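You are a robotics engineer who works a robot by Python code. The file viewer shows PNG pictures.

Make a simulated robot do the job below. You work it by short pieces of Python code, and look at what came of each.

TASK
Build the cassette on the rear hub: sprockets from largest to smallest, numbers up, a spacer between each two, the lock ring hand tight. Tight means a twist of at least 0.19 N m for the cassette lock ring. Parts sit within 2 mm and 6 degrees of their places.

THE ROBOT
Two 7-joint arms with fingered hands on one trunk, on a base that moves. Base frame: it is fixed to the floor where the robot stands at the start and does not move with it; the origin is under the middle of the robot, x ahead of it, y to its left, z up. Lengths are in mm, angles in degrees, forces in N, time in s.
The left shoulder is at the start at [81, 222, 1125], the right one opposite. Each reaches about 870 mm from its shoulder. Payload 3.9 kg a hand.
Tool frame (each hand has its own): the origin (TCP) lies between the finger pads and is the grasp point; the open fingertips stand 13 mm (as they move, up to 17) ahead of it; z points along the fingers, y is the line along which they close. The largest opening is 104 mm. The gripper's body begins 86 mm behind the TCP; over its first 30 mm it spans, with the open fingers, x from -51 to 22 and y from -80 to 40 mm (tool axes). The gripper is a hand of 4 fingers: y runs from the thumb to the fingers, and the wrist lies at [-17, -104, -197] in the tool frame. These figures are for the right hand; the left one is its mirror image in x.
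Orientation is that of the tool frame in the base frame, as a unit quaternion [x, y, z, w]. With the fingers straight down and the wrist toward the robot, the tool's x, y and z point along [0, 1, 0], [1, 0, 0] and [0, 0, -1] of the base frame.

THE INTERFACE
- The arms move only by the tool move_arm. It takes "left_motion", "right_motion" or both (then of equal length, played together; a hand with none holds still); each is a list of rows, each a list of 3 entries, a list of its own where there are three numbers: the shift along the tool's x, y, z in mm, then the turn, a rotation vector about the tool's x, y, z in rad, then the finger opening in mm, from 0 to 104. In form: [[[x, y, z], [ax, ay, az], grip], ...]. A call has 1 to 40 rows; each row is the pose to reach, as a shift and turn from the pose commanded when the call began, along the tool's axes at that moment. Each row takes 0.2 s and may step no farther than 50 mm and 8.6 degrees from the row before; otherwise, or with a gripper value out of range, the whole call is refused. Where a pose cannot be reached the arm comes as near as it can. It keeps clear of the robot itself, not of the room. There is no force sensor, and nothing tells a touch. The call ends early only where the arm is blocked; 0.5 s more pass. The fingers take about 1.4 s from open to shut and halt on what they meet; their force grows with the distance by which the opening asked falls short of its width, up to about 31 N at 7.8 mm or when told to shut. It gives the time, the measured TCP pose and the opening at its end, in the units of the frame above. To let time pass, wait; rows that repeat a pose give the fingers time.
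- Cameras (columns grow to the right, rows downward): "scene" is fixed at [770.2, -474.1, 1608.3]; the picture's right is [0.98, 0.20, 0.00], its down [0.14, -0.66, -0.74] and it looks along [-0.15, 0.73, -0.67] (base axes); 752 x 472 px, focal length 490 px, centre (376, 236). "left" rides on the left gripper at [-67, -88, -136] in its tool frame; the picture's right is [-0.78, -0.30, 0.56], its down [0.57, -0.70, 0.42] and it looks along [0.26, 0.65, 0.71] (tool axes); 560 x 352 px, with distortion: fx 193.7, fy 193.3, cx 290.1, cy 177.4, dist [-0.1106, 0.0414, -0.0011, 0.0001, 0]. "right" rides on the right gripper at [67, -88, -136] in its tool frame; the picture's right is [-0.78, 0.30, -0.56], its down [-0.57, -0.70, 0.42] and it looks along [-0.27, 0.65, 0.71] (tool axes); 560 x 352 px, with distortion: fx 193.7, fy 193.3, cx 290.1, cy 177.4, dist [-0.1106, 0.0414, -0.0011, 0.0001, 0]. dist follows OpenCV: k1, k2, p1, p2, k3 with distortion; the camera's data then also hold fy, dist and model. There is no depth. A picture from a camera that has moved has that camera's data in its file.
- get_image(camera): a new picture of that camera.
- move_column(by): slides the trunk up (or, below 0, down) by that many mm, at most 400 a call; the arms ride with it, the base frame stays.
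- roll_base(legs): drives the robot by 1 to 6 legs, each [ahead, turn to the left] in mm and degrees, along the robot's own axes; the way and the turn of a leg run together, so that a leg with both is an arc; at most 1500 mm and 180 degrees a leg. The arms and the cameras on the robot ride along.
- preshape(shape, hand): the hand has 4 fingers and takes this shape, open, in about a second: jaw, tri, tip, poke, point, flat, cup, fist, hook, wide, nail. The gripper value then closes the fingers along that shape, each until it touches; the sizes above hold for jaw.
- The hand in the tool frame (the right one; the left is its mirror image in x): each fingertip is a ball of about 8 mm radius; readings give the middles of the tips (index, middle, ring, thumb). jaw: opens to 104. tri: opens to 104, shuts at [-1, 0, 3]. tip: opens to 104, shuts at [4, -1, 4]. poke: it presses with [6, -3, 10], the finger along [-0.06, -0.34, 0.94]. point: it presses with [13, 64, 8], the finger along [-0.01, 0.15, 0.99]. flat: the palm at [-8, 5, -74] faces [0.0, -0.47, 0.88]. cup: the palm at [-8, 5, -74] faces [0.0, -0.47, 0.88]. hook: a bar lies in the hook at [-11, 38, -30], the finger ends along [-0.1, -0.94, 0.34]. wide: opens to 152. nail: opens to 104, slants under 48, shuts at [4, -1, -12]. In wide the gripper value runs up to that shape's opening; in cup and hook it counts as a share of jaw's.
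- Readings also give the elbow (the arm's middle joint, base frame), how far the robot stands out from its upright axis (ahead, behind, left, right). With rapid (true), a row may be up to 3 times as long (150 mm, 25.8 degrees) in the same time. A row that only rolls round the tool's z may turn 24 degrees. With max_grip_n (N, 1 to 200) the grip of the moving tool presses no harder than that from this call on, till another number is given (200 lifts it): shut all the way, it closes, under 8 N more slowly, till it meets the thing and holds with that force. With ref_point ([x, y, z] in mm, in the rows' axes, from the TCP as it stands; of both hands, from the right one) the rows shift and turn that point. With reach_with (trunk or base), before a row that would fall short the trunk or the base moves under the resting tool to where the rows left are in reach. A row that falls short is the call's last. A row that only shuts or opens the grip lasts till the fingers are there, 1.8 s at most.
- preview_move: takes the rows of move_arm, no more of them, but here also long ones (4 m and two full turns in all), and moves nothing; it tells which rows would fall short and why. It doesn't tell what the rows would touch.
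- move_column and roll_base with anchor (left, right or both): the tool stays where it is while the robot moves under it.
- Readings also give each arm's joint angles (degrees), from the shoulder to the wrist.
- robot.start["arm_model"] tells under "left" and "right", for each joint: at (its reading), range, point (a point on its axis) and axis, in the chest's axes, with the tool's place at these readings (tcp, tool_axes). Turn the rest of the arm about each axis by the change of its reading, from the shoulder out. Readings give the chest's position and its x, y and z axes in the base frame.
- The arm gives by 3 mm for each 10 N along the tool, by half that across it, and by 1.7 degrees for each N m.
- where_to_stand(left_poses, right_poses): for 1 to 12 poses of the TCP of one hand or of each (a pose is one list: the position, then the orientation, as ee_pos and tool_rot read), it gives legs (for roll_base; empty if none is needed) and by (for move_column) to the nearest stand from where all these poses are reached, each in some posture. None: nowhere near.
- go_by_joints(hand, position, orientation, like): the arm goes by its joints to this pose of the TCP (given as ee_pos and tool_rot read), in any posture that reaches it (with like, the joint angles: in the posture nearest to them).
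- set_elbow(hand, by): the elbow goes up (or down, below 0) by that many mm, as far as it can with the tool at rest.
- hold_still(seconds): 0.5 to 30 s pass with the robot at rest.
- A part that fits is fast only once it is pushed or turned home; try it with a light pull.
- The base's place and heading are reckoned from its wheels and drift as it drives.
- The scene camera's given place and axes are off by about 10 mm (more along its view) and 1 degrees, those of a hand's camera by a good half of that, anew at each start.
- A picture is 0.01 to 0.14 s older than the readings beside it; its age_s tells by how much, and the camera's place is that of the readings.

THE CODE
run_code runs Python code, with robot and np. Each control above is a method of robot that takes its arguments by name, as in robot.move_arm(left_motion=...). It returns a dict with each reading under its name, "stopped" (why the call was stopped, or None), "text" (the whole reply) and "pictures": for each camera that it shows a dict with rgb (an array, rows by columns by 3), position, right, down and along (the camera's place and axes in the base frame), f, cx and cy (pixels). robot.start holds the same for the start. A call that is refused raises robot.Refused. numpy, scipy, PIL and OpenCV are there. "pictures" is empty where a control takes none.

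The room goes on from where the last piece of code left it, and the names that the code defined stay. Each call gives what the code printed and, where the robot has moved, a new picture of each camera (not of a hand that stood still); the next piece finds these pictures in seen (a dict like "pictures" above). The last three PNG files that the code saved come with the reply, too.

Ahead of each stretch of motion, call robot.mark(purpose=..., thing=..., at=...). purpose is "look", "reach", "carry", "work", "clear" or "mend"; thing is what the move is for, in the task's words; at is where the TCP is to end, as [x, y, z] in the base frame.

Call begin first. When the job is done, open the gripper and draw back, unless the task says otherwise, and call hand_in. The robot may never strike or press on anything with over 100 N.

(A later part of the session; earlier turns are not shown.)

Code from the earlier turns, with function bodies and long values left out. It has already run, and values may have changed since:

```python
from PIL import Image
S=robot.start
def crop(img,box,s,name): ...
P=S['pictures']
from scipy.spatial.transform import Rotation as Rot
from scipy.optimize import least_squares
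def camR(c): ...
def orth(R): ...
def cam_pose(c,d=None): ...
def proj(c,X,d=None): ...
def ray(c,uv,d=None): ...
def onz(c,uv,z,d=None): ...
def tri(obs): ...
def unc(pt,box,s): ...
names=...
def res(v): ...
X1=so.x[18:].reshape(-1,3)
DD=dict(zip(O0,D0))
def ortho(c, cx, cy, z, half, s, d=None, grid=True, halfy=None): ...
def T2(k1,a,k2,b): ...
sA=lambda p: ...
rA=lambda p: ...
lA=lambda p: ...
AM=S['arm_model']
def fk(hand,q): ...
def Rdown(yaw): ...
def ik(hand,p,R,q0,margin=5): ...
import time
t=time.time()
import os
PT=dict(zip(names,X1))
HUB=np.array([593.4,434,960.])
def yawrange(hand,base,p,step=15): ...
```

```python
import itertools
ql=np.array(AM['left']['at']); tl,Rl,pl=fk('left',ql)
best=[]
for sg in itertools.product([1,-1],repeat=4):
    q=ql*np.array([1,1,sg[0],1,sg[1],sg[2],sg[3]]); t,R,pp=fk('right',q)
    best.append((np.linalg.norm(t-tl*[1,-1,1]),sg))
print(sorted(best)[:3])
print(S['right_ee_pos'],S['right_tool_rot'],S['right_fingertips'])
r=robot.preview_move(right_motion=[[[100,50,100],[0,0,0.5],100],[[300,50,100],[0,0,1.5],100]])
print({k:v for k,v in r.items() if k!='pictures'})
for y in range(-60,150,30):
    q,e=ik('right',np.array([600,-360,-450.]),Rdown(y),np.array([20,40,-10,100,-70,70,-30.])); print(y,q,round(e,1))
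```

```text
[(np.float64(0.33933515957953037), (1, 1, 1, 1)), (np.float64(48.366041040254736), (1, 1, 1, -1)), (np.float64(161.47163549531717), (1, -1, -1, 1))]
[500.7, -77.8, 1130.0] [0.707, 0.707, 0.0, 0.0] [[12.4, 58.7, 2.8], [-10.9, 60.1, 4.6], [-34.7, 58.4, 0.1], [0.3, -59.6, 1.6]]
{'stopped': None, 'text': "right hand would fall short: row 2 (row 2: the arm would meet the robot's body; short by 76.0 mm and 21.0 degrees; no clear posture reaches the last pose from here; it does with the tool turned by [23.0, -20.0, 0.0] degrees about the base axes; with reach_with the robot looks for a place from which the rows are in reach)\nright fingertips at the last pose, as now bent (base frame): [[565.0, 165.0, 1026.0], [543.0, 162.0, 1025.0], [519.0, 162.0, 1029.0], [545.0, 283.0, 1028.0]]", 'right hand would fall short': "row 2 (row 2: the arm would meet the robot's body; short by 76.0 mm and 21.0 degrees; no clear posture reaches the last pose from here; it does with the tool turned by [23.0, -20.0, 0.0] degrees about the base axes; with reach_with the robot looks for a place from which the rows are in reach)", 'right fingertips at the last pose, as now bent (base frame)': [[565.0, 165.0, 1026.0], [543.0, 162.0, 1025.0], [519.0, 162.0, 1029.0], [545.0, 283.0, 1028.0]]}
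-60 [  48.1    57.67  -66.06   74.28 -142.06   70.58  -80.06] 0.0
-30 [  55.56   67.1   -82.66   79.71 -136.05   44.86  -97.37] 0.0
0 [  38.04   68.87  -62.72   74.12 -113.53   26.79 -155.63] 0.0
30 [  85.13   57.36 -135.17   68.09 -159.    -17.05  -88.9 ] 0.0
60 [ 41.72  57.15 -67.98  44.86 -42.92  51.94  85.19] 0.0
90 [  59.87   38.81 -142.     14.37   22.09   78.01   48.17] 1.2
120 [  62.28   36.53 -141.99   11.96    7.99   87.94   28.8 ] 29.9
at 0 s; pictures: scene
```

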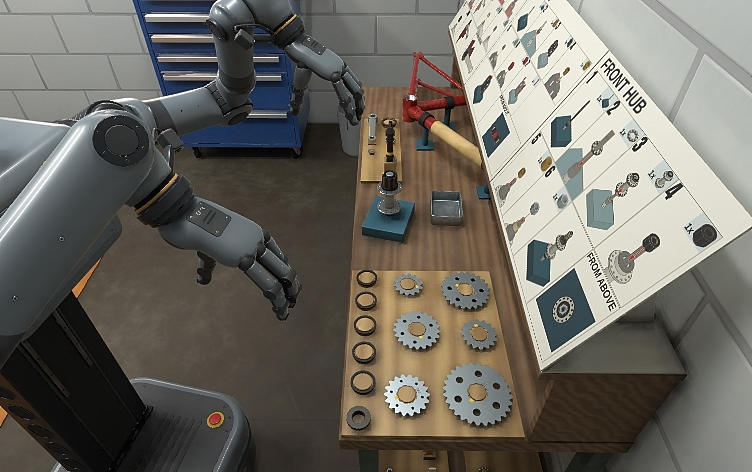

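```python
def mkrows(p0,R0,poses):
    return [[(R0.T@(np.array(p)-p0)).tolist(),Rot.from_matrix(R0.T@R).as_rotvec().tolist(),float(g)] for p,R,g in poses]
plan={'g6':(-15,-78),'g5':(0,20),'g4':(25,-97),'g3':(25,-7),'g2':(-25,45),'g1':(50,-120),'sp1':(0,0),'sp5':(-5,-5),'lock':(-20,60)}
p0=np.array(S['left_ee_pos']);R0=Rdown(0)
for bx,dz in [(170,130),(170,200),(200,130)]:
    off=np.array([bx,0,dz]); print(bx,dz)
    for n,(a,b) in plan.items():
        g=PT[n]
        ps=[(g+[-30,0,100]-off,Rdown(a),100),(g-off,Rdown(a),100),(g+[-30,0,100]-off,Rdown(a),100),(HUB+[0,0,40]-off,Rdown(b),100),(HUB+[0,0,-40]-off,Rdown(b),100)]
        r=robot.preview_move(left_motion=mkrows(p0,R0,ps)); print('  ',n,r['text'].split('\n')[0][:220])
```

```text
170 130
   g6 every row is in reach
   g5 every row is in reach
   g4 every row is in reach
   g3 every row is in reach
   g2 every row is in reach
   g1 every row is in reach
   sp1 left hand would fall short: row 1, 2, 3, 4 (row 1: joint 1, 4 at its end (1 is at the shoulder); short by 224.0 mm and 0.0 degrees; another posture of the arm reaches the last pose; with reach_with the robot looks for a 
   sp5 left hand would fall short: row 1, 2, 3, 4 (row 1: joint 1, 2 at its end (1 is at the shoulder); short by 136.0 mm and 1.0 degrees; another posture of the arm reaches the last pose; with reach_with the robot looks for a 
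   lock every row is in reach
170 200
   g6 every row is in reach
   g5 every row is in reach
   g4 every row is in reach
   g3 left hand would fall short: row 5 (row 5: the arm can't take that pose from this posture; short by 46.0 mm and 0.0 degrees; another posture of the arm reaches the last pose; with reach_with the robot looks for a place fr
   g2 every row is in reach
   g1 every row is in reach
   sp1 left hand would fall short: row 1, 2, 3 (row 1: joint 1, 4 at its end (1 is at the shoulder); short by 276.0 mm and 0.0 degrees; another posture of the arm reaches the last pose; with reach_with the robot looks for a pla
   sp5 every row is in reach
   lock every row is in reach
200 130
   g6 every row is in reach
   g5 every row is in reach
   g4 every row is in reach
   g3 every row is in reach
   g2 every row is in reach
   g1 every row is in reach
   sp1 left hand would fall short: row 1, 2, 3, 4 (row 1: joint 4 at its end (1 is at the shoulder); short by 259.0 mm and 0.0 degrees; another posture of the arm reaches the last pose; with reach_with the robot looks for a pla
   sp5 left hand would fall short: row 1, 2, 3, 4, 5 (row 1: joint 1, 4 at its end (1 is at the shoulder); short by 313.0 mm and 3.0 degrees; another posture of the arm reaches the last pose; with reach_with the robot looks for
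   lock left hand would fall short: row 1, 2, 3, 4, 5 (row 1: joint 1, 2 at its end (1 is at the shoulder); short by 175.0 mm and 6.0 degrees; another posture of the arm reaches the last pose; with reach_with the robot looks for
at 0 s; pictures: scene
```

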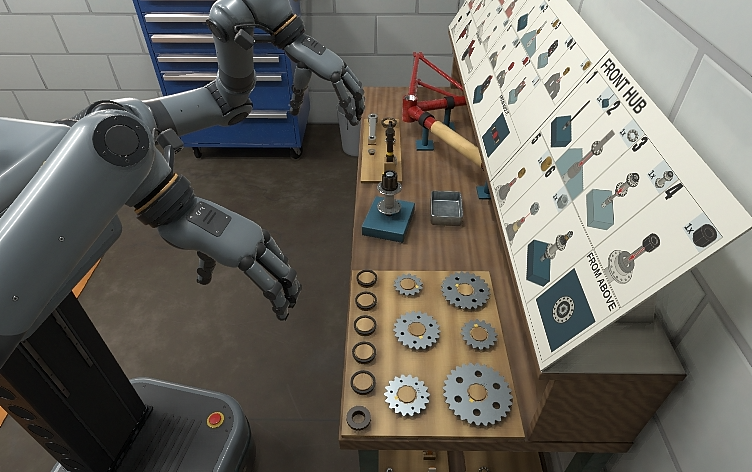

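```python
plan={'g6':(-15,-78),'g5':(0,20),'g4':(25,-97),'g3':(-25,-57),'g2':(-25,45),'g1':(40,-130),'sp1':(-20,-20),'sp2':(-15,-15),'sp3':(-15,-15),'sp5':(-15,-15),'lock':(-20,60)}
for bx,dz in [(110,60),(110,130),(140,60),(140,130),(140,180)]:
    off=np.array([bx,0,dz]); print(bx,dz)
    for n,(a,b) in plan.items():
        g=PT[n]; back=[-30 if g[0]>780 else 0,0,80]
        ps=[(HUB+[0,0,40]-off,Rdown(-20),100),(g+back-off,Rdown(a),100),(g-off,Rdown(a),100),(g+back-off,Rdown(a),100),(HUB+[0,0,40]-off,Rdown(b),100),(HUB+[0,0,-40]-off,Rdown(b),100),(HUB+[0,0,40]-off,Rdown(b),100)]
        r=robot.preview_move(left_motion=mkrows(p0,R0,ps)); t=r['text'].split('\n')[0]
        if 'every' not in t: print('  ',n,t[:150])
```

```text
110 60
110 130
140 60
140 130
140 180
at 0 s; pictures: scene
```

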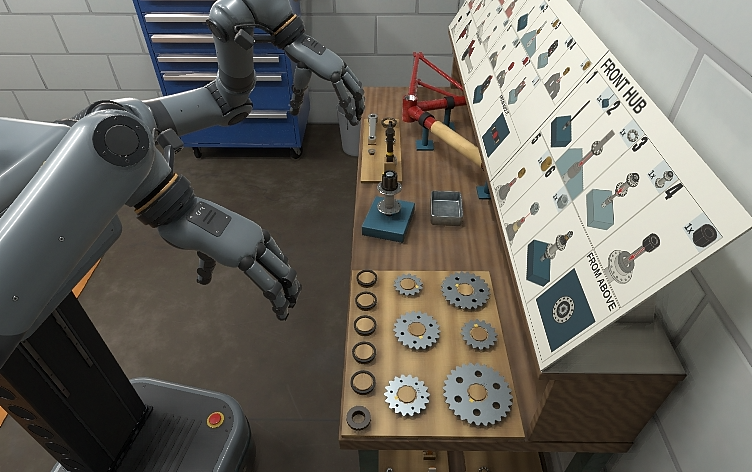

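```python
robot.mark(purpose='reach',thing='largest sprocket',at=[840,8,832])
r=robot.move_column(by=120)
r=robot.roll_base(legs=[[140,0]])
print(r['text'])
LAST=r
```

```text
time_s: 3.9
left_ee_pos: [617.4, 338.3, 1266.0]
left_tool_rot: [0.708, 0.706, -0.001, -0.001]
left_grip_width: 103.7
left_shape: jaw
left_fingertips: [[-12.3, 59.7, 3.0], [10.6, 59.4, 4.2], [34.7, 60.8, -0.1], [0.6, -60.2, 1.7]]
left_joint angles: [31.1, 69.3, 16.1, 127.1, 75.0, -110.6, 38.4]
left_elbow: [333.0, 485.1, 1189.0]
right_ee_pos: [640.0, -76.5, 1248.4]
right_tool_rot: [0.708, 0.707, -0.001, 0.0]
right_grip_width: 103.7
right_shape: jaw
right_fingertips: [[12.4, 58.7, 2.8], [-10.9, 60.1, 4.6], [-34.8, 59.6, 0.8], [0.3, -59.6, 1.6]]
right_joint angles: [85.4, 62.9, -43.6, 108.2, -105.0, 99.4, -120.8]
right_elbow: [445.9, -400.3, 1321.0]
trunk travel left (down, up): [-695.0, 245.0]
robot x, y, heading: [138.6, -1.4, -0.0]
stands out: [579.0, 235.0, 564.0, 474.0]
chest position: [140.5, 0.6, 1242.1]
chest axes: [[1.0, -0.001, -0.002], [0.001, 1.0, -0.0001], [0.002, 0.0001, 1.0]]
at 4 s; pictures: scene, right, left
```

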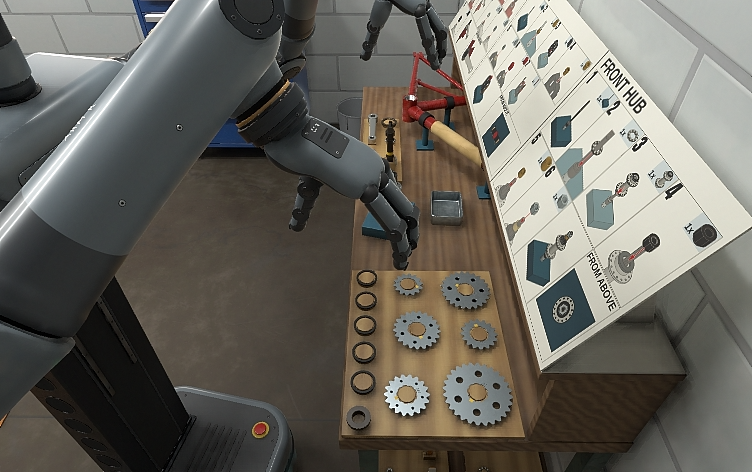

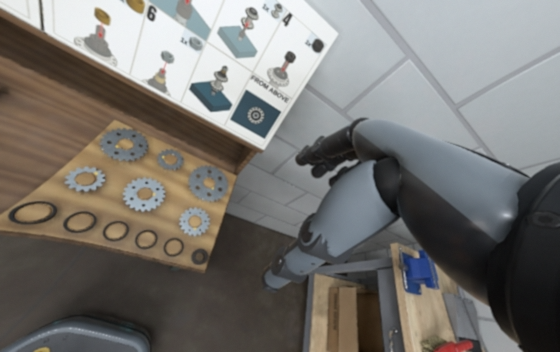

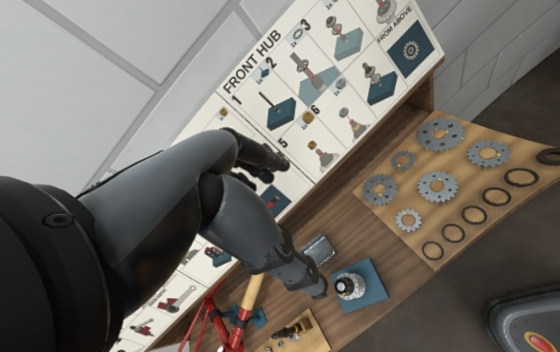

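```python
from scipy.interpolate import CubicSpline, PchipInterpolator
VIEWS=[]
def keep(pics,tag,cmd=None):
    for k,c in pics.items(): VIEWS.append(dict(cam=k,tag=tag,c=c,cmd=None if cmd is None else cmd.copy()))
keep(P,'start'); keep(seen,'stand')
# state vector: x,y,z,yaw,grip
CMD={'left':np.array([616.3,338.1,1267.5,0,104.]),'right':np.array([639.8,-77.1,1249.3,0,104.])}
def path(a,wps,vmax=42,wmax=7.5,n=None,nmin=3):
    W=np.array([a]+[np.array(w,float) for w in wps])
    def cost(D): return np.maximum.reduce([np.linalg.norm(D[:,:3],axis=1)/vmax,np.abs(D[:,3])/wmax,np.full(len(D),1e-3)])
    s=np.r_[0,np.cumsum(cost(np.diff(W,axis=0)))]
    f=PchipInterpolator(s,W) if len(W)>2 else (lambda t:W[0]+np.outer(t/s[-1],W[1]-W[0]))
    t=np.linspace(0,s[-1],400); Q=f(t); L=np.r_[0,np.cumsum(np.maximum(np.linalg.norm(np.diff(Q[:,:3],axis=0),axis=1)/vmax,np.abs(np.diff(Q[:,3]))/wmax)+1e-7)]
    n=n or max(nmin,int(np.ceil(L[-1]))+2)
    v=np.minimum.reduce([np.ones(n),(np.arange(n)+1)/2.5,(n-np.arange(n))/2.8]); u=np.cumsum(v)/v.sum()
    return f(np.interp(u*L[-1],L,t))
def torows(a,Q): return mkrows(a[:3],Rdown(a[3]),[(q[:3],Rdown(q[3]),q[4]) for q in Q])
LOG=[]
def yawof(r,h='left'):
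    R=Rot.from_quat(r[h+'_tool_rot']).as_matrix(); return np.degrees(np.arctan2(R[1,1],R[0,1])),R[:2,2]*57.3
def play(QL=None,QR=None,check=True,**kw):
    global LAST
    a={}
    if QL is not None: a['left_motion']=torows(CMD['left'],QL)
    if QR is not None: a['right_motion']=torows(CMD['right'],QR)
    if check:
        t=robot.preview_move(**a)['text']
        if 'fall short' in t: raise RuntimeError(t)
    r=robot.move_arm(**a,**kw); LAST=r
    if QL is not None: CMD['left']=np.array(QL[-1],float)
    if QR is not None: CMD['right']=np.array(QR[-1],float)
    LOG.append((CMD['left'].copy(),{k:v for k,v in r.items() if k not in('pictures','text')}))
    y,tl=yawof(r)
    print('t',r['time_s'],'stopped',r['stopped'],'cmd',CMD['left'],'d',np.array(r['left_ee_pos'])-CMD['left'][:3],'yaw %.2f'%y,'tilt',tl,'grip',r['left_grip_width'])
    return r
QL=path(CMD['left'],[[680,130,1000,-10,140],[815,8,890,-15,140]]); QL[:,4]=140
QR=path(CMD['right'],[[470,-400,1120,0,104]],n=len(QL))
print(len(QL)); print(robot.preview_move(left_motion=torows(CMD['left'],np.c_[QL[:,:4],np.full(len(QL),100)]),right_motion=torows(CMD['right'],QR))['text'])
robot.mark(purpose='reach',thing='largest sprocket',at=[840,8,832])
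r=robot.preshape(shape='wide',hand='left'); print(r['left_fingertips'],r['left_grip_width'])
r=play(QL,QR); print(r['text'])
```

```text
16
right hand would fall short: row 15, 16 (row 15: joint 7 at its end (1 is at the shoulder); short by 8.0 mm and 0.0 degrees; another posture of the arm reaches the last pose; with reach_with the robot looks for a place from which the rows are in reach)
left fingertips at the last pose, as now bent (base frame): [[867.0, -19.0, 887.0], [874.0, 3.0, 886.0], [880.0, 26.0, 890.0], [756.0, 23.0, 889.0]]
right fingertips at the last pose, as now bent (base frame): [[527.0, -388.0, 1117.0], [528.0, -411.0, 1116.0], [528.0, -435.0, 1120.0], [408.0, -399.0, 1119.0]]
[[-14.9, 81.9, -13.9], [11.6, 81.6, -10.9], [36.8, 80.7, -14.7], [0.0, -82.4, -13.1]] 149.5
Traceback (most recent call last):
  File "code12", line 42, in <module>
    r=play(QL,QR); print(r['text'])
  File "code12", line 29, in play
    if 'fall short' in t: raise RuntimeError(t)
                          ^^^^^^^^^^^^^^^^^^^^^
RuntimeError: right hand would fall short: row 15, 16 (row 15: joint 7 at its end (1 is at the shoulder); short by 8.0 mm and 0.0 degrees; another posture of the arm reaches the last pose; with reach_with the robot looks for a place from which the rows are in reach)
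left fingertips at the last pose, as now bent (base frame): [[889.0, -28.0, 904.0], [895.0, -3.0, 901.0], [901.0, 23.0, 905.0], [733.0, 29.0, 904.0]]
right fingertips at the last pose, as now bent (base frame): [[527.0, -388.0, 1117.0], [528.0, -411.0, 1116.0], [528.0, -435.0, 1120.0], [408.0, -399.0, 1119.0]]
at 5 s; pictures: scene, left
```

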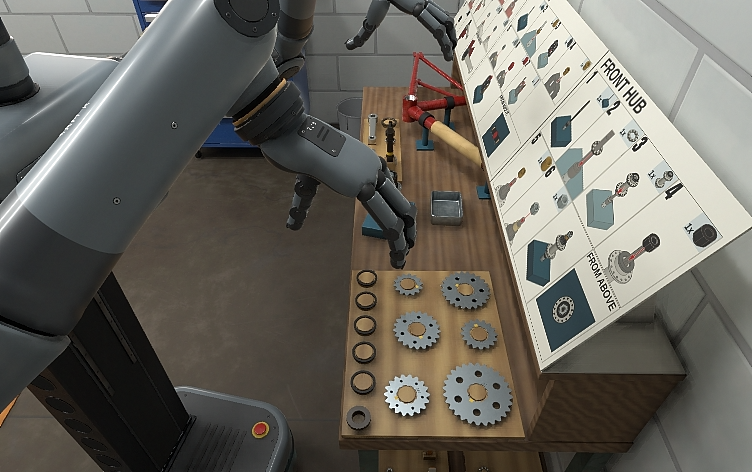

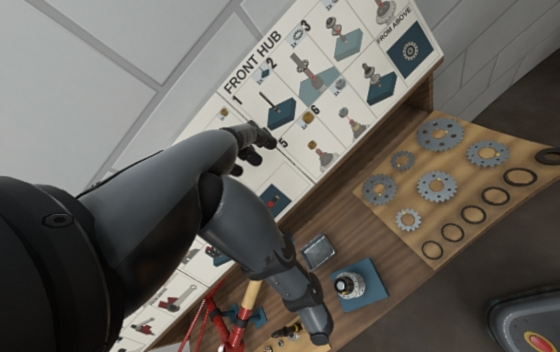

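```python
VIEWS[:]=[v for v in VIEWS if v['tag']!='stand']; keep(seen,'stand',CMD['left'])
print(r['left_ee_pos'],r['left_tool_rot'],r['right_ee_pos'])
QR=path(CMD['right'],[[470,-400,1120,-30,104]],n=len(QL))
r=play(QL,QR); print(r['text'])
```

```text
[616.4, 339.7, 1267.0] [0.708, 0.706, 0.0, 0.0] [637.9, -75.7, 1249.3]
t 9.3 stopped None cmd [815.   8. 890. -15. 140.] d [ 0.1 -1.9 -0.7] yaw -14.95 tilt [-0.16  0.02] grip 140.2
time_s: 9.3
left_ee_pos: [815.1, 6.1, 889.3]
left_tool_rot: [0.793, 0.609, -0.001, -0.001]
left_grip_width: 140.2
left_shape: wide
left_fingertips: [[-14.0, 77.4, -8.9], [11.9, 77.6, -7.7], [36.8, 78.2, -10.9], [0.1, -78.4, -10.2]]
left_joint angles: [50.8, 25.0, -57.8, 78.8, 29.5, -61.1, 47.7]
left_elbow: [459.5, 286.9, 1086.1]
right_ee_pos: [467.3, -399.8, 1121.2]
right_tool_rot: [0.866, 0.5, 0.001, 0.002]
right_grip_width: 103.7
right_shape: jaw
right_fingertips: [[12.4, 58.7, 2.8], [-10.9, 60.1, 4.6], [-34.8, 59.6, 0.8], [0.3, -59.6, 1.6]]
right_joint angles: [-35.5, 59.6, 63.9, 139.0, -111.6, 96.1, -142.0]
right_elbow: [92.4, -475.9, 1146.9]
left joints allow a turn about the tool's z of: [70.0, -80.0]
right joints allow a turn about the tool's z of: [70.0, -20.0]
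trunk travel left (down, up): [-695.0, 245.0]
robot x, y, heading: [138.4, -1.4, -0.0]
stands out: [772.0, 235.0, 361.0, 540.0]
chest position: [138.2, -0.4, 1239.3]
chest axes: [[1.0, -0.001, 0.0], [0.001, 1.0, 0.0001], [0.0, -0.0001, 1.0]]
at 9 s; pictures: scene, right, left
```

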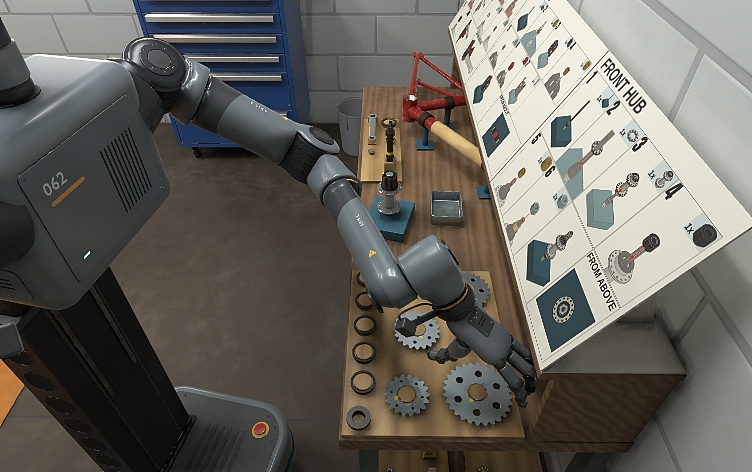

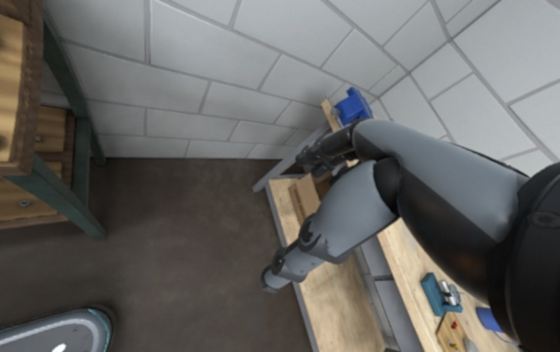

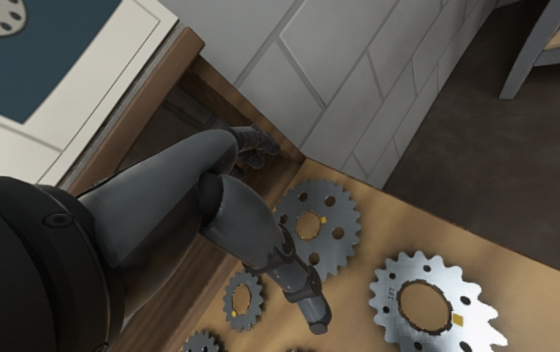

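```python
keep({k:seen[k] for k in('left','scene')},'pre6',CMD['left'])
c=seen['left']
crop(c['rgb'],(260,160,520,352),5,'a.png')
Image.fromarray(ortho(c,790,30,832,130,4,DD['left'],halfy=140)).save('b.png')
crop(seen['scene']['rgb'],(380,280,560,440),6,'c.png')
```

```text
at 9 s; pictures: a.png, b.png, c.png
```

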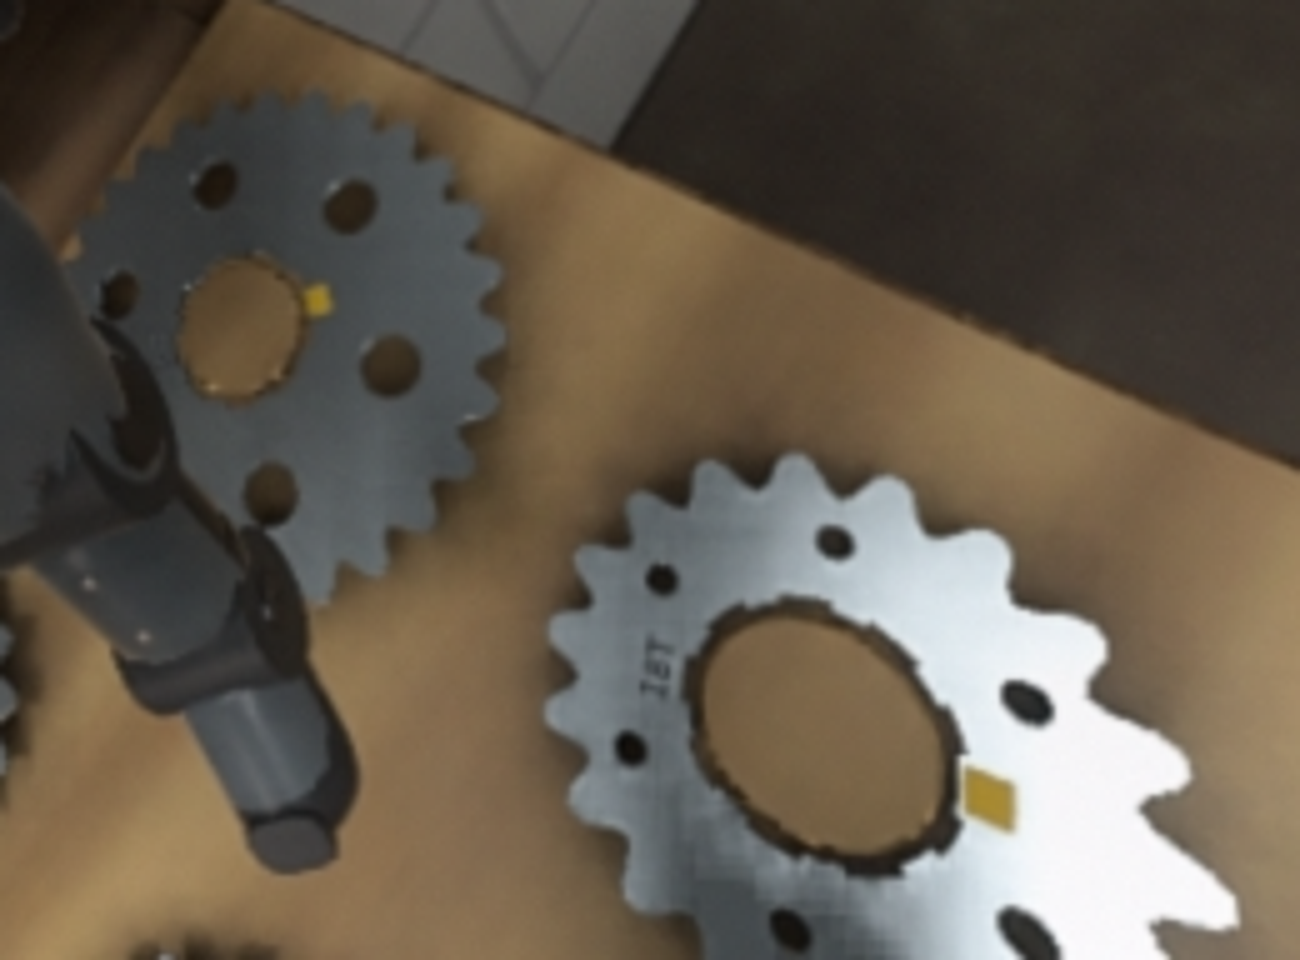

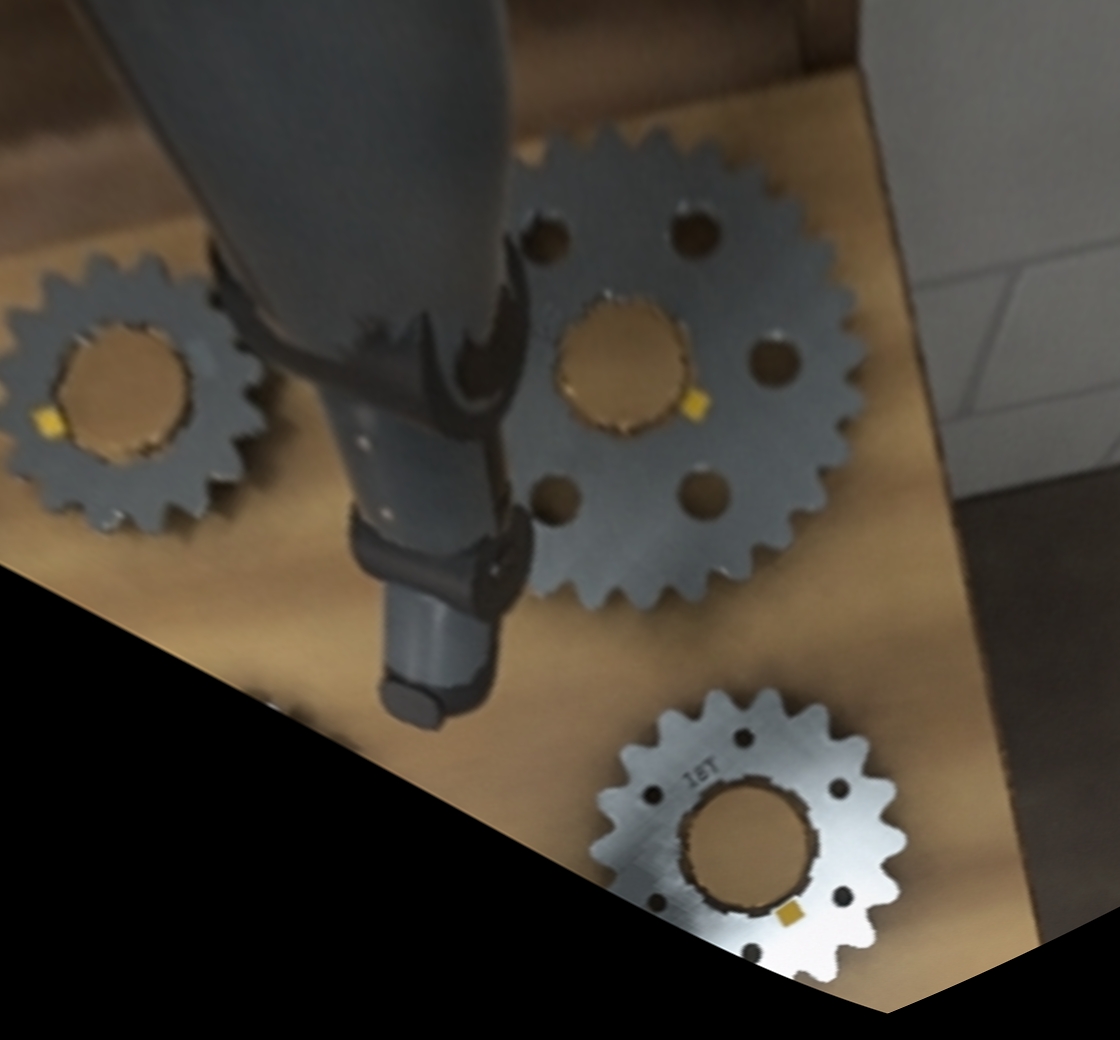

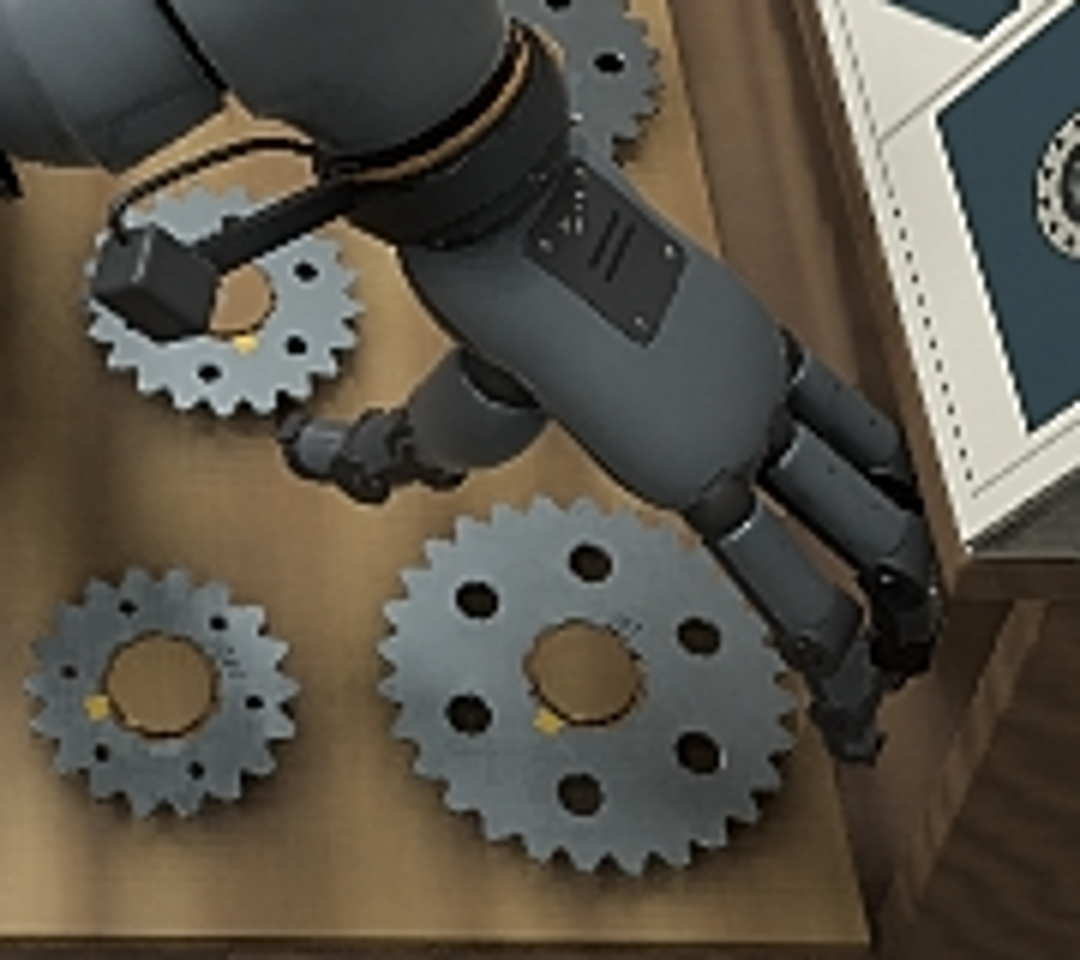

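```python
from scipy.ndimage import map_coordinates, gaussian_filter1d, gaussian_filter
from PIL import ImageDraw
def samp(c,X,d,img=None):
    sh=X.shape[:-1]; uv=proj(c,X.reshape(-1,3),d); img=c['rgb'] if img is None else img
    if img.ndim==2: return map_coordinates(img.astype(float),[uv[:,1],uv[:,0]],order=3,mode='nearest').reshape(sh)
    return np.stack([map_coordinates(img[...,k].astype(float),[uv[:,1],uv[:,0]],order=3,mode='nearest') for k in range(3)],-1).reshape(sh+(3,))
def blob(c,X,d,half,fn,it=3,thr=.5):
    X=np.array(X,float)
    for i in range(it):
        g=np.arange(-half,half+.01,.25); A,B=np.meshgrid(g,g,indexing='ij')
        w=fn(samp(c,X+np.stack([A,B,0*A],-1),d)); m=A*A+B*B<=half*half
        ring=m&(A*A+B*B>(half*.85)**2); lo=np.median(w[ring]); hi=np.percentile(w[m],97)
        w=np.clip(((w-lo)/(hi-lo+1e-6)-thr)/.3+.5,0,1)*m
        X[:2]+=[(w*A).sum()/w.sum(),(w*B).sum()/w.sum()]
    return X,hi-lo,np.sqrt(w.sum()/16/np.pi)
yel=lambda I:np.minimum(I[...,0],I[...,1])*1.0-I[...,2]
yel2=lambda I:I[...,1]-I[...,2]
dark=lambda I:-I[...,2]
G={ 'g6':dict(R=60,rh=37.5,hr=6.2),'g5':dict(R=52,rh=33,hr=4.5),'g4':dict(R=45,rh=30,hr=3.5),'g3':dict(R=39.5,rh=27,hr=2.3),'g2':dict(R=35),'g1':dict(R=31)}
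KEY={n:np.degrees(np.arctan2(*(PT['y'+n[1]]-PT[n])[1::-1])) for n in G}
FE={}
for n,g in G.items():
    FE['y'+n[1]]=PT['y'+n[1]].copy()
    if 'rh' in g:
        for k in range(6):
            a=np.radians(KEY[n]+30+60*k); FE[f'h{n[1]}{k}']=PT[n]+g['rh']*np.array([np.cos(a),np.sin(a),0])
for k in FE: FE[k][2]=832
def overlay(c,d,cx,cy,z,half,s,pts=(),circ=(),halfy=None,gain=1):
    hy=halfy or half
    a=ortho(c,cx,cy,z,half,s,d,halfy=hy)
    if gain!=1: a=(255*(a/255.)**(1/gain)).astype(np.uint8)
    im=Image.fromarray(a); D=ImageDraw.Draw(im)
    def px(X):
        Y=onz(c,proj(c,X,d),z,d); return np.c_[(cy+hy-Y[:,1])*s-.5,(cx+half-Y[:,0])*s-.5]
    for p in pts:
        u,v=px(p)[0]; D.line([u-4,v,u+4,v],fill='red'); D.line([u,v-4,u,v+4],fill='red')
    for cc in circ:
        p,r=cc[:2]; t=np.linspace(0,2*np.pi,73)
        for u,v in px(np.array(p)+r*np.c_[np.cos(t),np.sin(t),0*t]): D.ellipse([u-1,v-1,u+1,v+1],fill=cc[2] if len(cc)>2 else 'lime')
    return im
print([(i,v['cam'],v['tag']) for i,v in enumerate(VIEWS)])
def detect(v,d,sel=None,init=(0,0,0)):
    v.setdefault('obs',{}); out=[]
    for k,X in FE.items():
        if sel is not None and not sel(k): continue
        uv=proj(v['c'],X,d)[0]; h,w=v['c']['rgb'].shape[:2]
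        if not(6<uv[0]<w-6 and 6<uv[1]<h-6): continue
        X=X+init
        if k[0]=='y': Y,ct,rr=blob(v['c'],X,d,4.5,lambda I:yel2(I)+.5*I[...,1],thr=.55)
        else: Y,ct,rr=blob(v['c'],X,d,G['g'+k[1]]['hr']+3.2,dark)
        v['obs'][k]=proj(v['c'],Y,d)[0]; out.append(Y)
    return out
ims=[]
for i in (0,2,5,6):
    v=VIEWS[i]; 
    if v['cam']=='right': continue
    o=detect(v,DD[v['cam']]); ims.append(overlay(v['c'],DD[v['cam']],770,110,832,135,2.2,o,halfy=190))
def tile(ims,nc,name):
    w=max(i.width for i in ims);h=max(i.height for i in ims); nr=-(-len(ims)//nc)
    T=Image.new('RGB',(w*nc,h*nr))
    for k,i in enumerate(ims): T.paste(i,((k%nc)*w,(k//nc)*h))
    T.save(name)
tile(ims,2,'a.png')
```

```text
[(0, 'scene', 'start'), (1, 'right', 'start'), (2, 'left', 'start'), (3, 'scene', 'stand'), (4, 'right', 'stand'), (5, 'left', 'stand'), (6, 'left', 'pre6'), (7, 'scene', 'pre6')]
at 9 s; pictures: a.png
```

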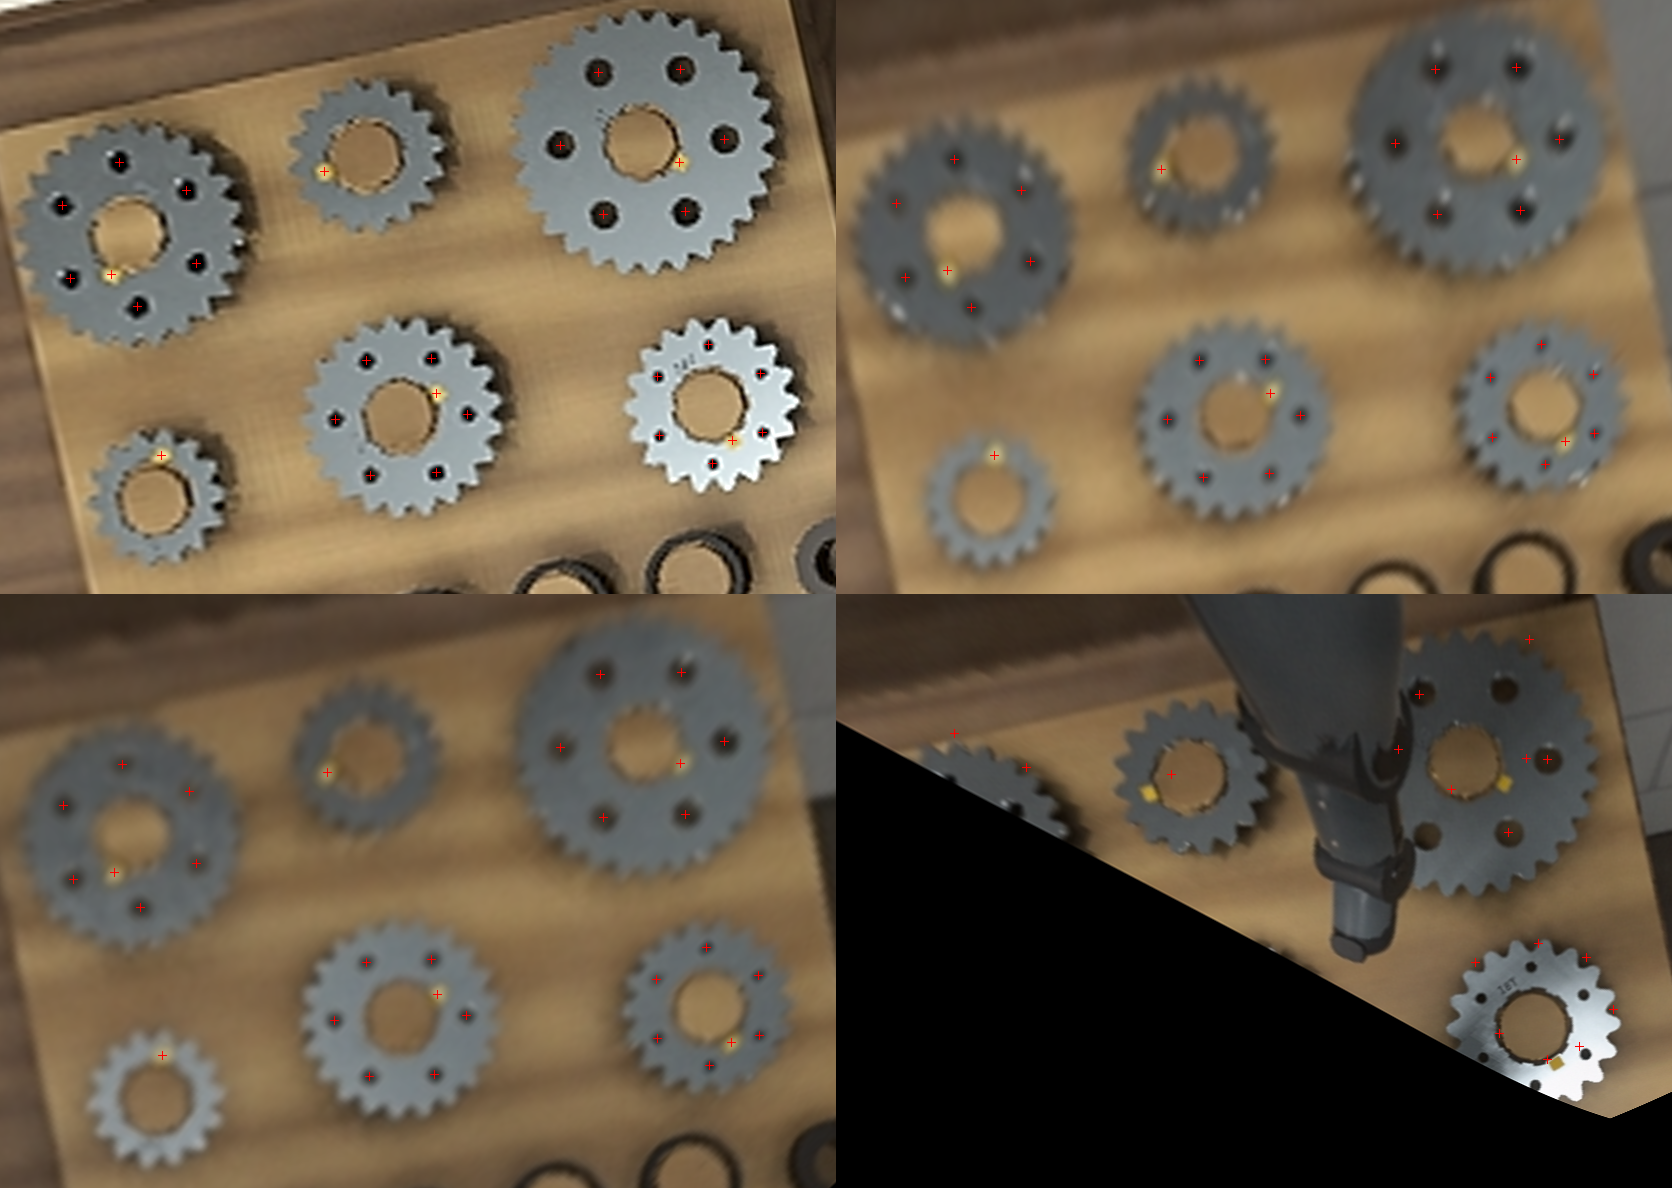

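```python
v=VIEWS[6]; v['obs']={}
o=detect(v,DD['left'],sel=lambda k:k in('y6','y3','y2','h60','h61','h62','h64','h65','h30','h31','h32','h33','h34'),init=np.array([-11,6,0]))
print(v['obs'].keys())
ims=[overlay(v['c'],DD['left'],770,50,832,135,3,o,halfy=140)]
v=VIEWS[1]; o=detect(v,DD['right']); ims.append(overlay(v['c'],DD['right'],770,110,832,135,2.2,o,halfy=190))
v=VIEWS[4]; o=detect(v,DD['right']); ims.append(overlay(v['c'],DD['right'],770,110,832,135,2.2,o,halfy=190))
tile(ims,2,'a.png')
for k in FE:
    if k[1] in '63': print(k,FE[k])
```

```text
dict_keys(['y6', 'h60', 'h61', 'h62', 'h64', 'h65', 'y3', 'h30', 'h31', 'h32', 'h33', 'h34', 'y2'])
y6 [831.11  -9.41 832.  ]
h60 [842.13 -28.95 832.  ]
h61 [873.68  -8.69 832.  ]
h62 [871.92  28.77 832.  ]
h63 [838.6   45.97 832.  ]
h64 [807.04  25.71 832.  ]
h65 [808.8  -11.75 832.  ]
y3 [704.2  -32.87 832.  ]
h30 [707.88 -46.51 832.  ]
h31 [734.85 -45.43 832.  ]
h32 [747.4  -21.52 832.  ]
h33 [732.98   1.3  832.  ]
h34 [706.     0.21 832.  ]
h35 [693.45 -23.69 832.  ]
at 9 s; pictures: a.png
```

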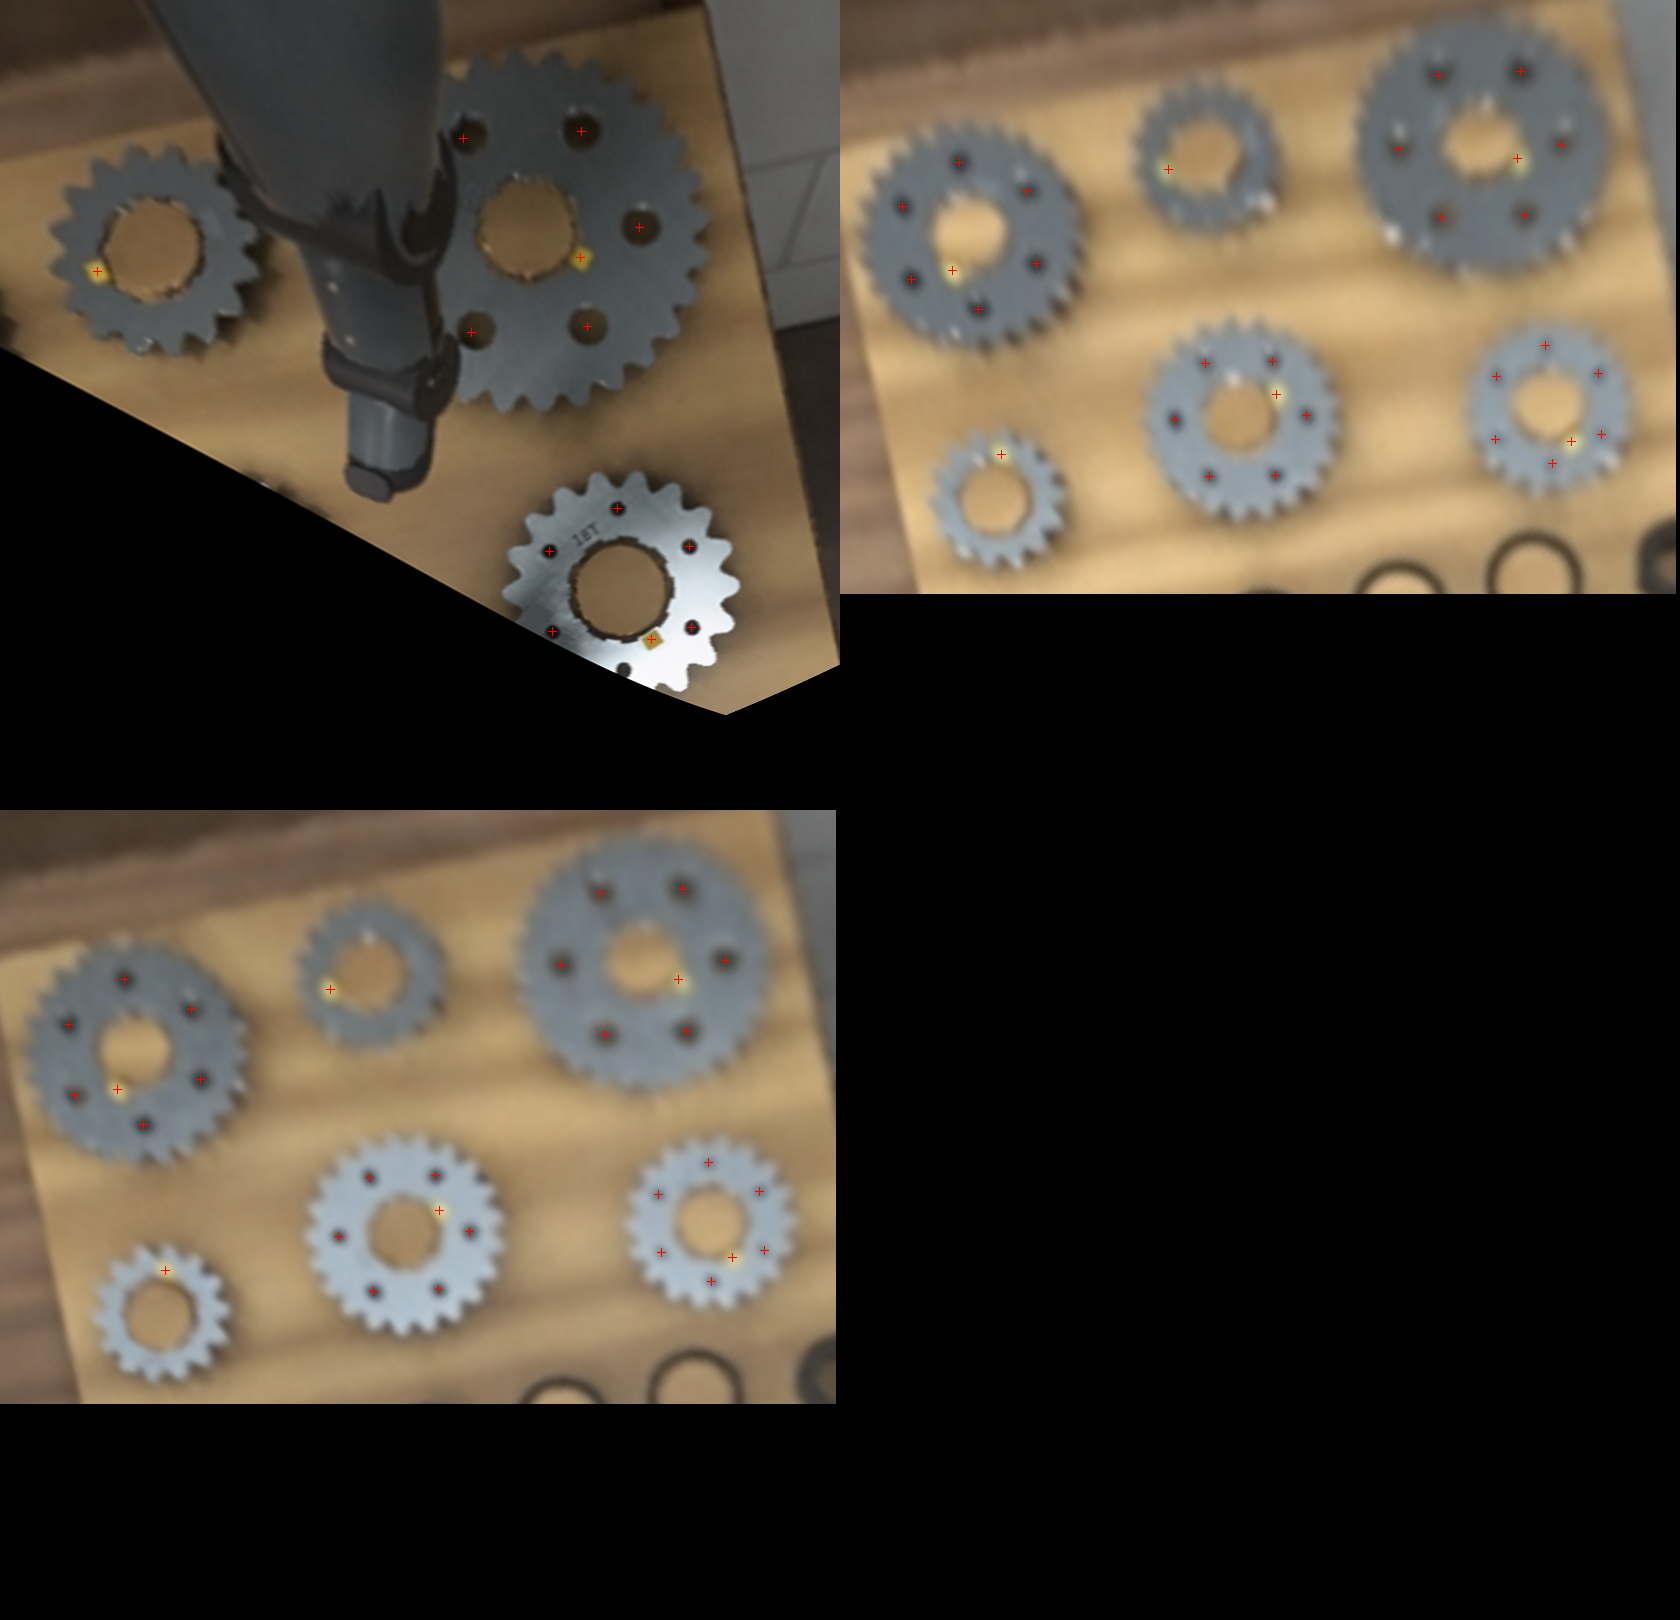

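```python
for k in('h62','h64'): VIEWS[6]['obs'].pop(k,None)
GN=['g6','g5','g4','g3','g2','g1']; CAMS=['scene','left','right']
def model(m):
    F={}; z=m[0]; ry=m[1]
    for i,n in enumerate(GN):
        cx,cy,a,rh=m[2+4*i:6+4*i]; a=np.radians(a)
        F[n]=np.array([cx,cy,z]); F['y'+n[1]]=np.array([cx+ry*np.cos(a),cy+ry*np.sin(a),z])
        if i<4:
            for k in range(6): b=a+np.radians(30+60*k); F[f'h{n[1]}{k}']=np.array([cx+rh*np.cos(b),cy+rh*np.sin(b),z])
    return F
M=np.r_[832,20,np.concatenate([[PT[n][0],PT[n][1],KEY[n],G[n].get('rh',0)] for n in GN])]
EXTRA={}   # free 3D points
TOOLOBS=[] # (view index, 3D point in base, uv, sigma)
def vd(v,D,e=None):
    d=np.array(D,float).copy()
    if e is not None: d[:3]+=orth(camR(v['c'])).T@e
    return d
def BA(verbose=True):
    global M
    vs=[v for v in VIEWS if v.get('obs')]; hv=[v for v in vs if v['cam']!='scene']; ex=list(EXTRA)
    x0=np.r_[np.concatenate([DD[k] for k in CAMS]),M,np.zeros(3*len(hv)),np.array([EXTRA[k] for k in ex]).ravel()]
    nm=len(M)
    def unpack(x):
        D=dict(zip(CAMS,x[:18].reshape(3,6))); m=x[18:18+nm]; E=x[18+nm:18+nm+3*len(hv)].reshape(-1,3); F=model(m)
        F.update(zip(ex,x[18+nm+3*len(hv):].reshape(-1,3))); return D,m,E,F
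    def f(x,parts=False):
        D,m,E,F=unpack(x); r=[];j=0;pp=[]
        for v in vs:
            e=None
            if v['cam']!='scene': e=E[j]; j+=1; r.append((e-v.get('e0',0))/v.get('se',1.0))
            ks=list(v['obs']); q=(proj(v['c'],np.array([F[k] for k in ks]),vd(v,D[v['cam']],e))-np.array([v['obs'][k] for k in ks]))
            pp.append(q); q=q.ravel()/0.25; r.append(q/(1+(q/2.5)**2)**.25)
        for v,X,uv,sg in TOOLOBS: r.append((proj(v['c'],X,D[v['cam']])[0]-uv)/sg)
        for k in CAMS:
            s=1 if k=='scene' else .55
            r.append(D[k][:3]/(np.array([7,7,12])*s)); r.append(D[k][3:]/np.radians(.7*s))
        r.append(m[[21,25]])
        return pp if parts else np.concatenate(r)
    s=least_squares(f,x0,x_scale='jac'); D,M,E,F=unpack(s.x); DD.update(D)
    for v,e in zip(hv,E): v['e']=e
    for k in ex: EXTRA[k]=F[k]
    C=np.sqrt(np.diag(np.linalg.pinv(s.jac.T@s.jac)))
    if verbose:
        for k in CAMS: print(k,D[k][:3],np.degrees(D[k][3:]))
        print('sd left',C[6:9],'z',M[:2],C[18:20])
        for i,n in enumerate(GN): print(n,M[2+4*i:6+4*i],C[20+4*i:24+4*i])
        for v,q in zip(vs,f(s.x,True)): print(v['cam'],v['tag'],len(q),'rms %.2f'%np.sqrt((q**2).mean()),v.get('e'))
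        for k in ex: print(k,EXTRA[k])
    return F
F=BA()
def toolpose_from_cam(c):
    # tool pose belonging to a left picture (nominal mount)
    R=orth(camR(c))@RM.T; return np.array(c['position'])-R@TM,R
RM=Rdown(0).T@orth(camR(P['left'])); TM=np.array([-67.,-88,-136])
def drawtips(c,tips,d,box,s,pR=None,rad=8,gain=1.8):
    p,R=pR or toolpose_from_cam(c); x0,y0,x1,y1=box
    a=(255*(c['rgb'][y0:y1,x0:x1]/255.)**(1/gain)).astype(np.uint8)
    im=Image.fromarray(a).resize(((x1-x0)*s,(y1-y0)*s),Image.BICUBIC); D=ImageDraw.Draw(im); cp,_=cam_pose(c,d)
    for t in tips:
        X=p+R@np.array(t); w=(X-cp)/np.linalg.norm(X-cp); a=np.cross(w,[0,0,1]);a/=np.linalg.norm(a);b=np.cross(w,a)
        th=np.linspace(0,2*np.pi,40)
        for u,v in proj(c,X+rad*(np.outer(np.cos(th),a)+np.outer(np.sin(th),b)),d):
            u=(u+.5-x0)*s;v=(v+.5-y0)*s; D.ellipse([u-1,v-1,u+1,v+1],fill='lime')
    return im
tile([drawtips(VIEWS[6]['c'],r['left_fingertips'],DD['left'],(210,110,350,350),5),drawtips(VIEWS[2]['c'],S['left_fingertips'],DD['left'],(210,110,350,350),5)],2,'a.png')
drawtips(VIEWS[7]['c'],r['left_fingertips'],DD['scene'],(410,320,550,420),9,pR=(np.array([815,7,889.5]),Rdown(-15))).save('b.png')
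```

```text
scene [-11.22  -7.8   25.33] [-0.35 -0.5  -0.44]
left [-5.22 -4.01  5.66] [-0.76  0.41  0.5 ]
right [-1.84  2.64  4.16] [-0.85  0.32  0.06]
sd left [2.66 2.75 3.87] z [837.65  19.25] [3.71 0.11]
g6 [ 829.04   11.03 -118.43   36.59] [3.44 2.86 0.23 0.14]
g5 [789.82 240.23 156.63  32.56] [3.61 2.96 0.27 0.15]
g4 [707.57 119.47 -58.3   29.53] [3.36 2.76 0.27 0.13]
g3 [ 712.11  -18.37 -148.32   26.46] [3.24 2.71 0.2  0.1 ]
g2 [829.37 137.26 129.92   0.  ] [3.36 2.82 0.98 1.  ]
g1 [672.5  230.44 -11.41  -0.  ] [3.44 2.57 0.86 1.  ]
scene start 30 rms 0.08 None
right start 30 rms 0.21 [-0.05 -0.1  -0.29]
left start 30 rms 0.11 [-1.   -0.45  0.27]
right stand 30 rms 0.14 [-0.04  0.07  0.08]
left stand 30 rms 0.10 [ 0.2   0.48 -0.71]
left pre6 11 rms 0.15 [ 1.17 -0.19  0.64]
at 9 s; pictures: a.png, b.png
```

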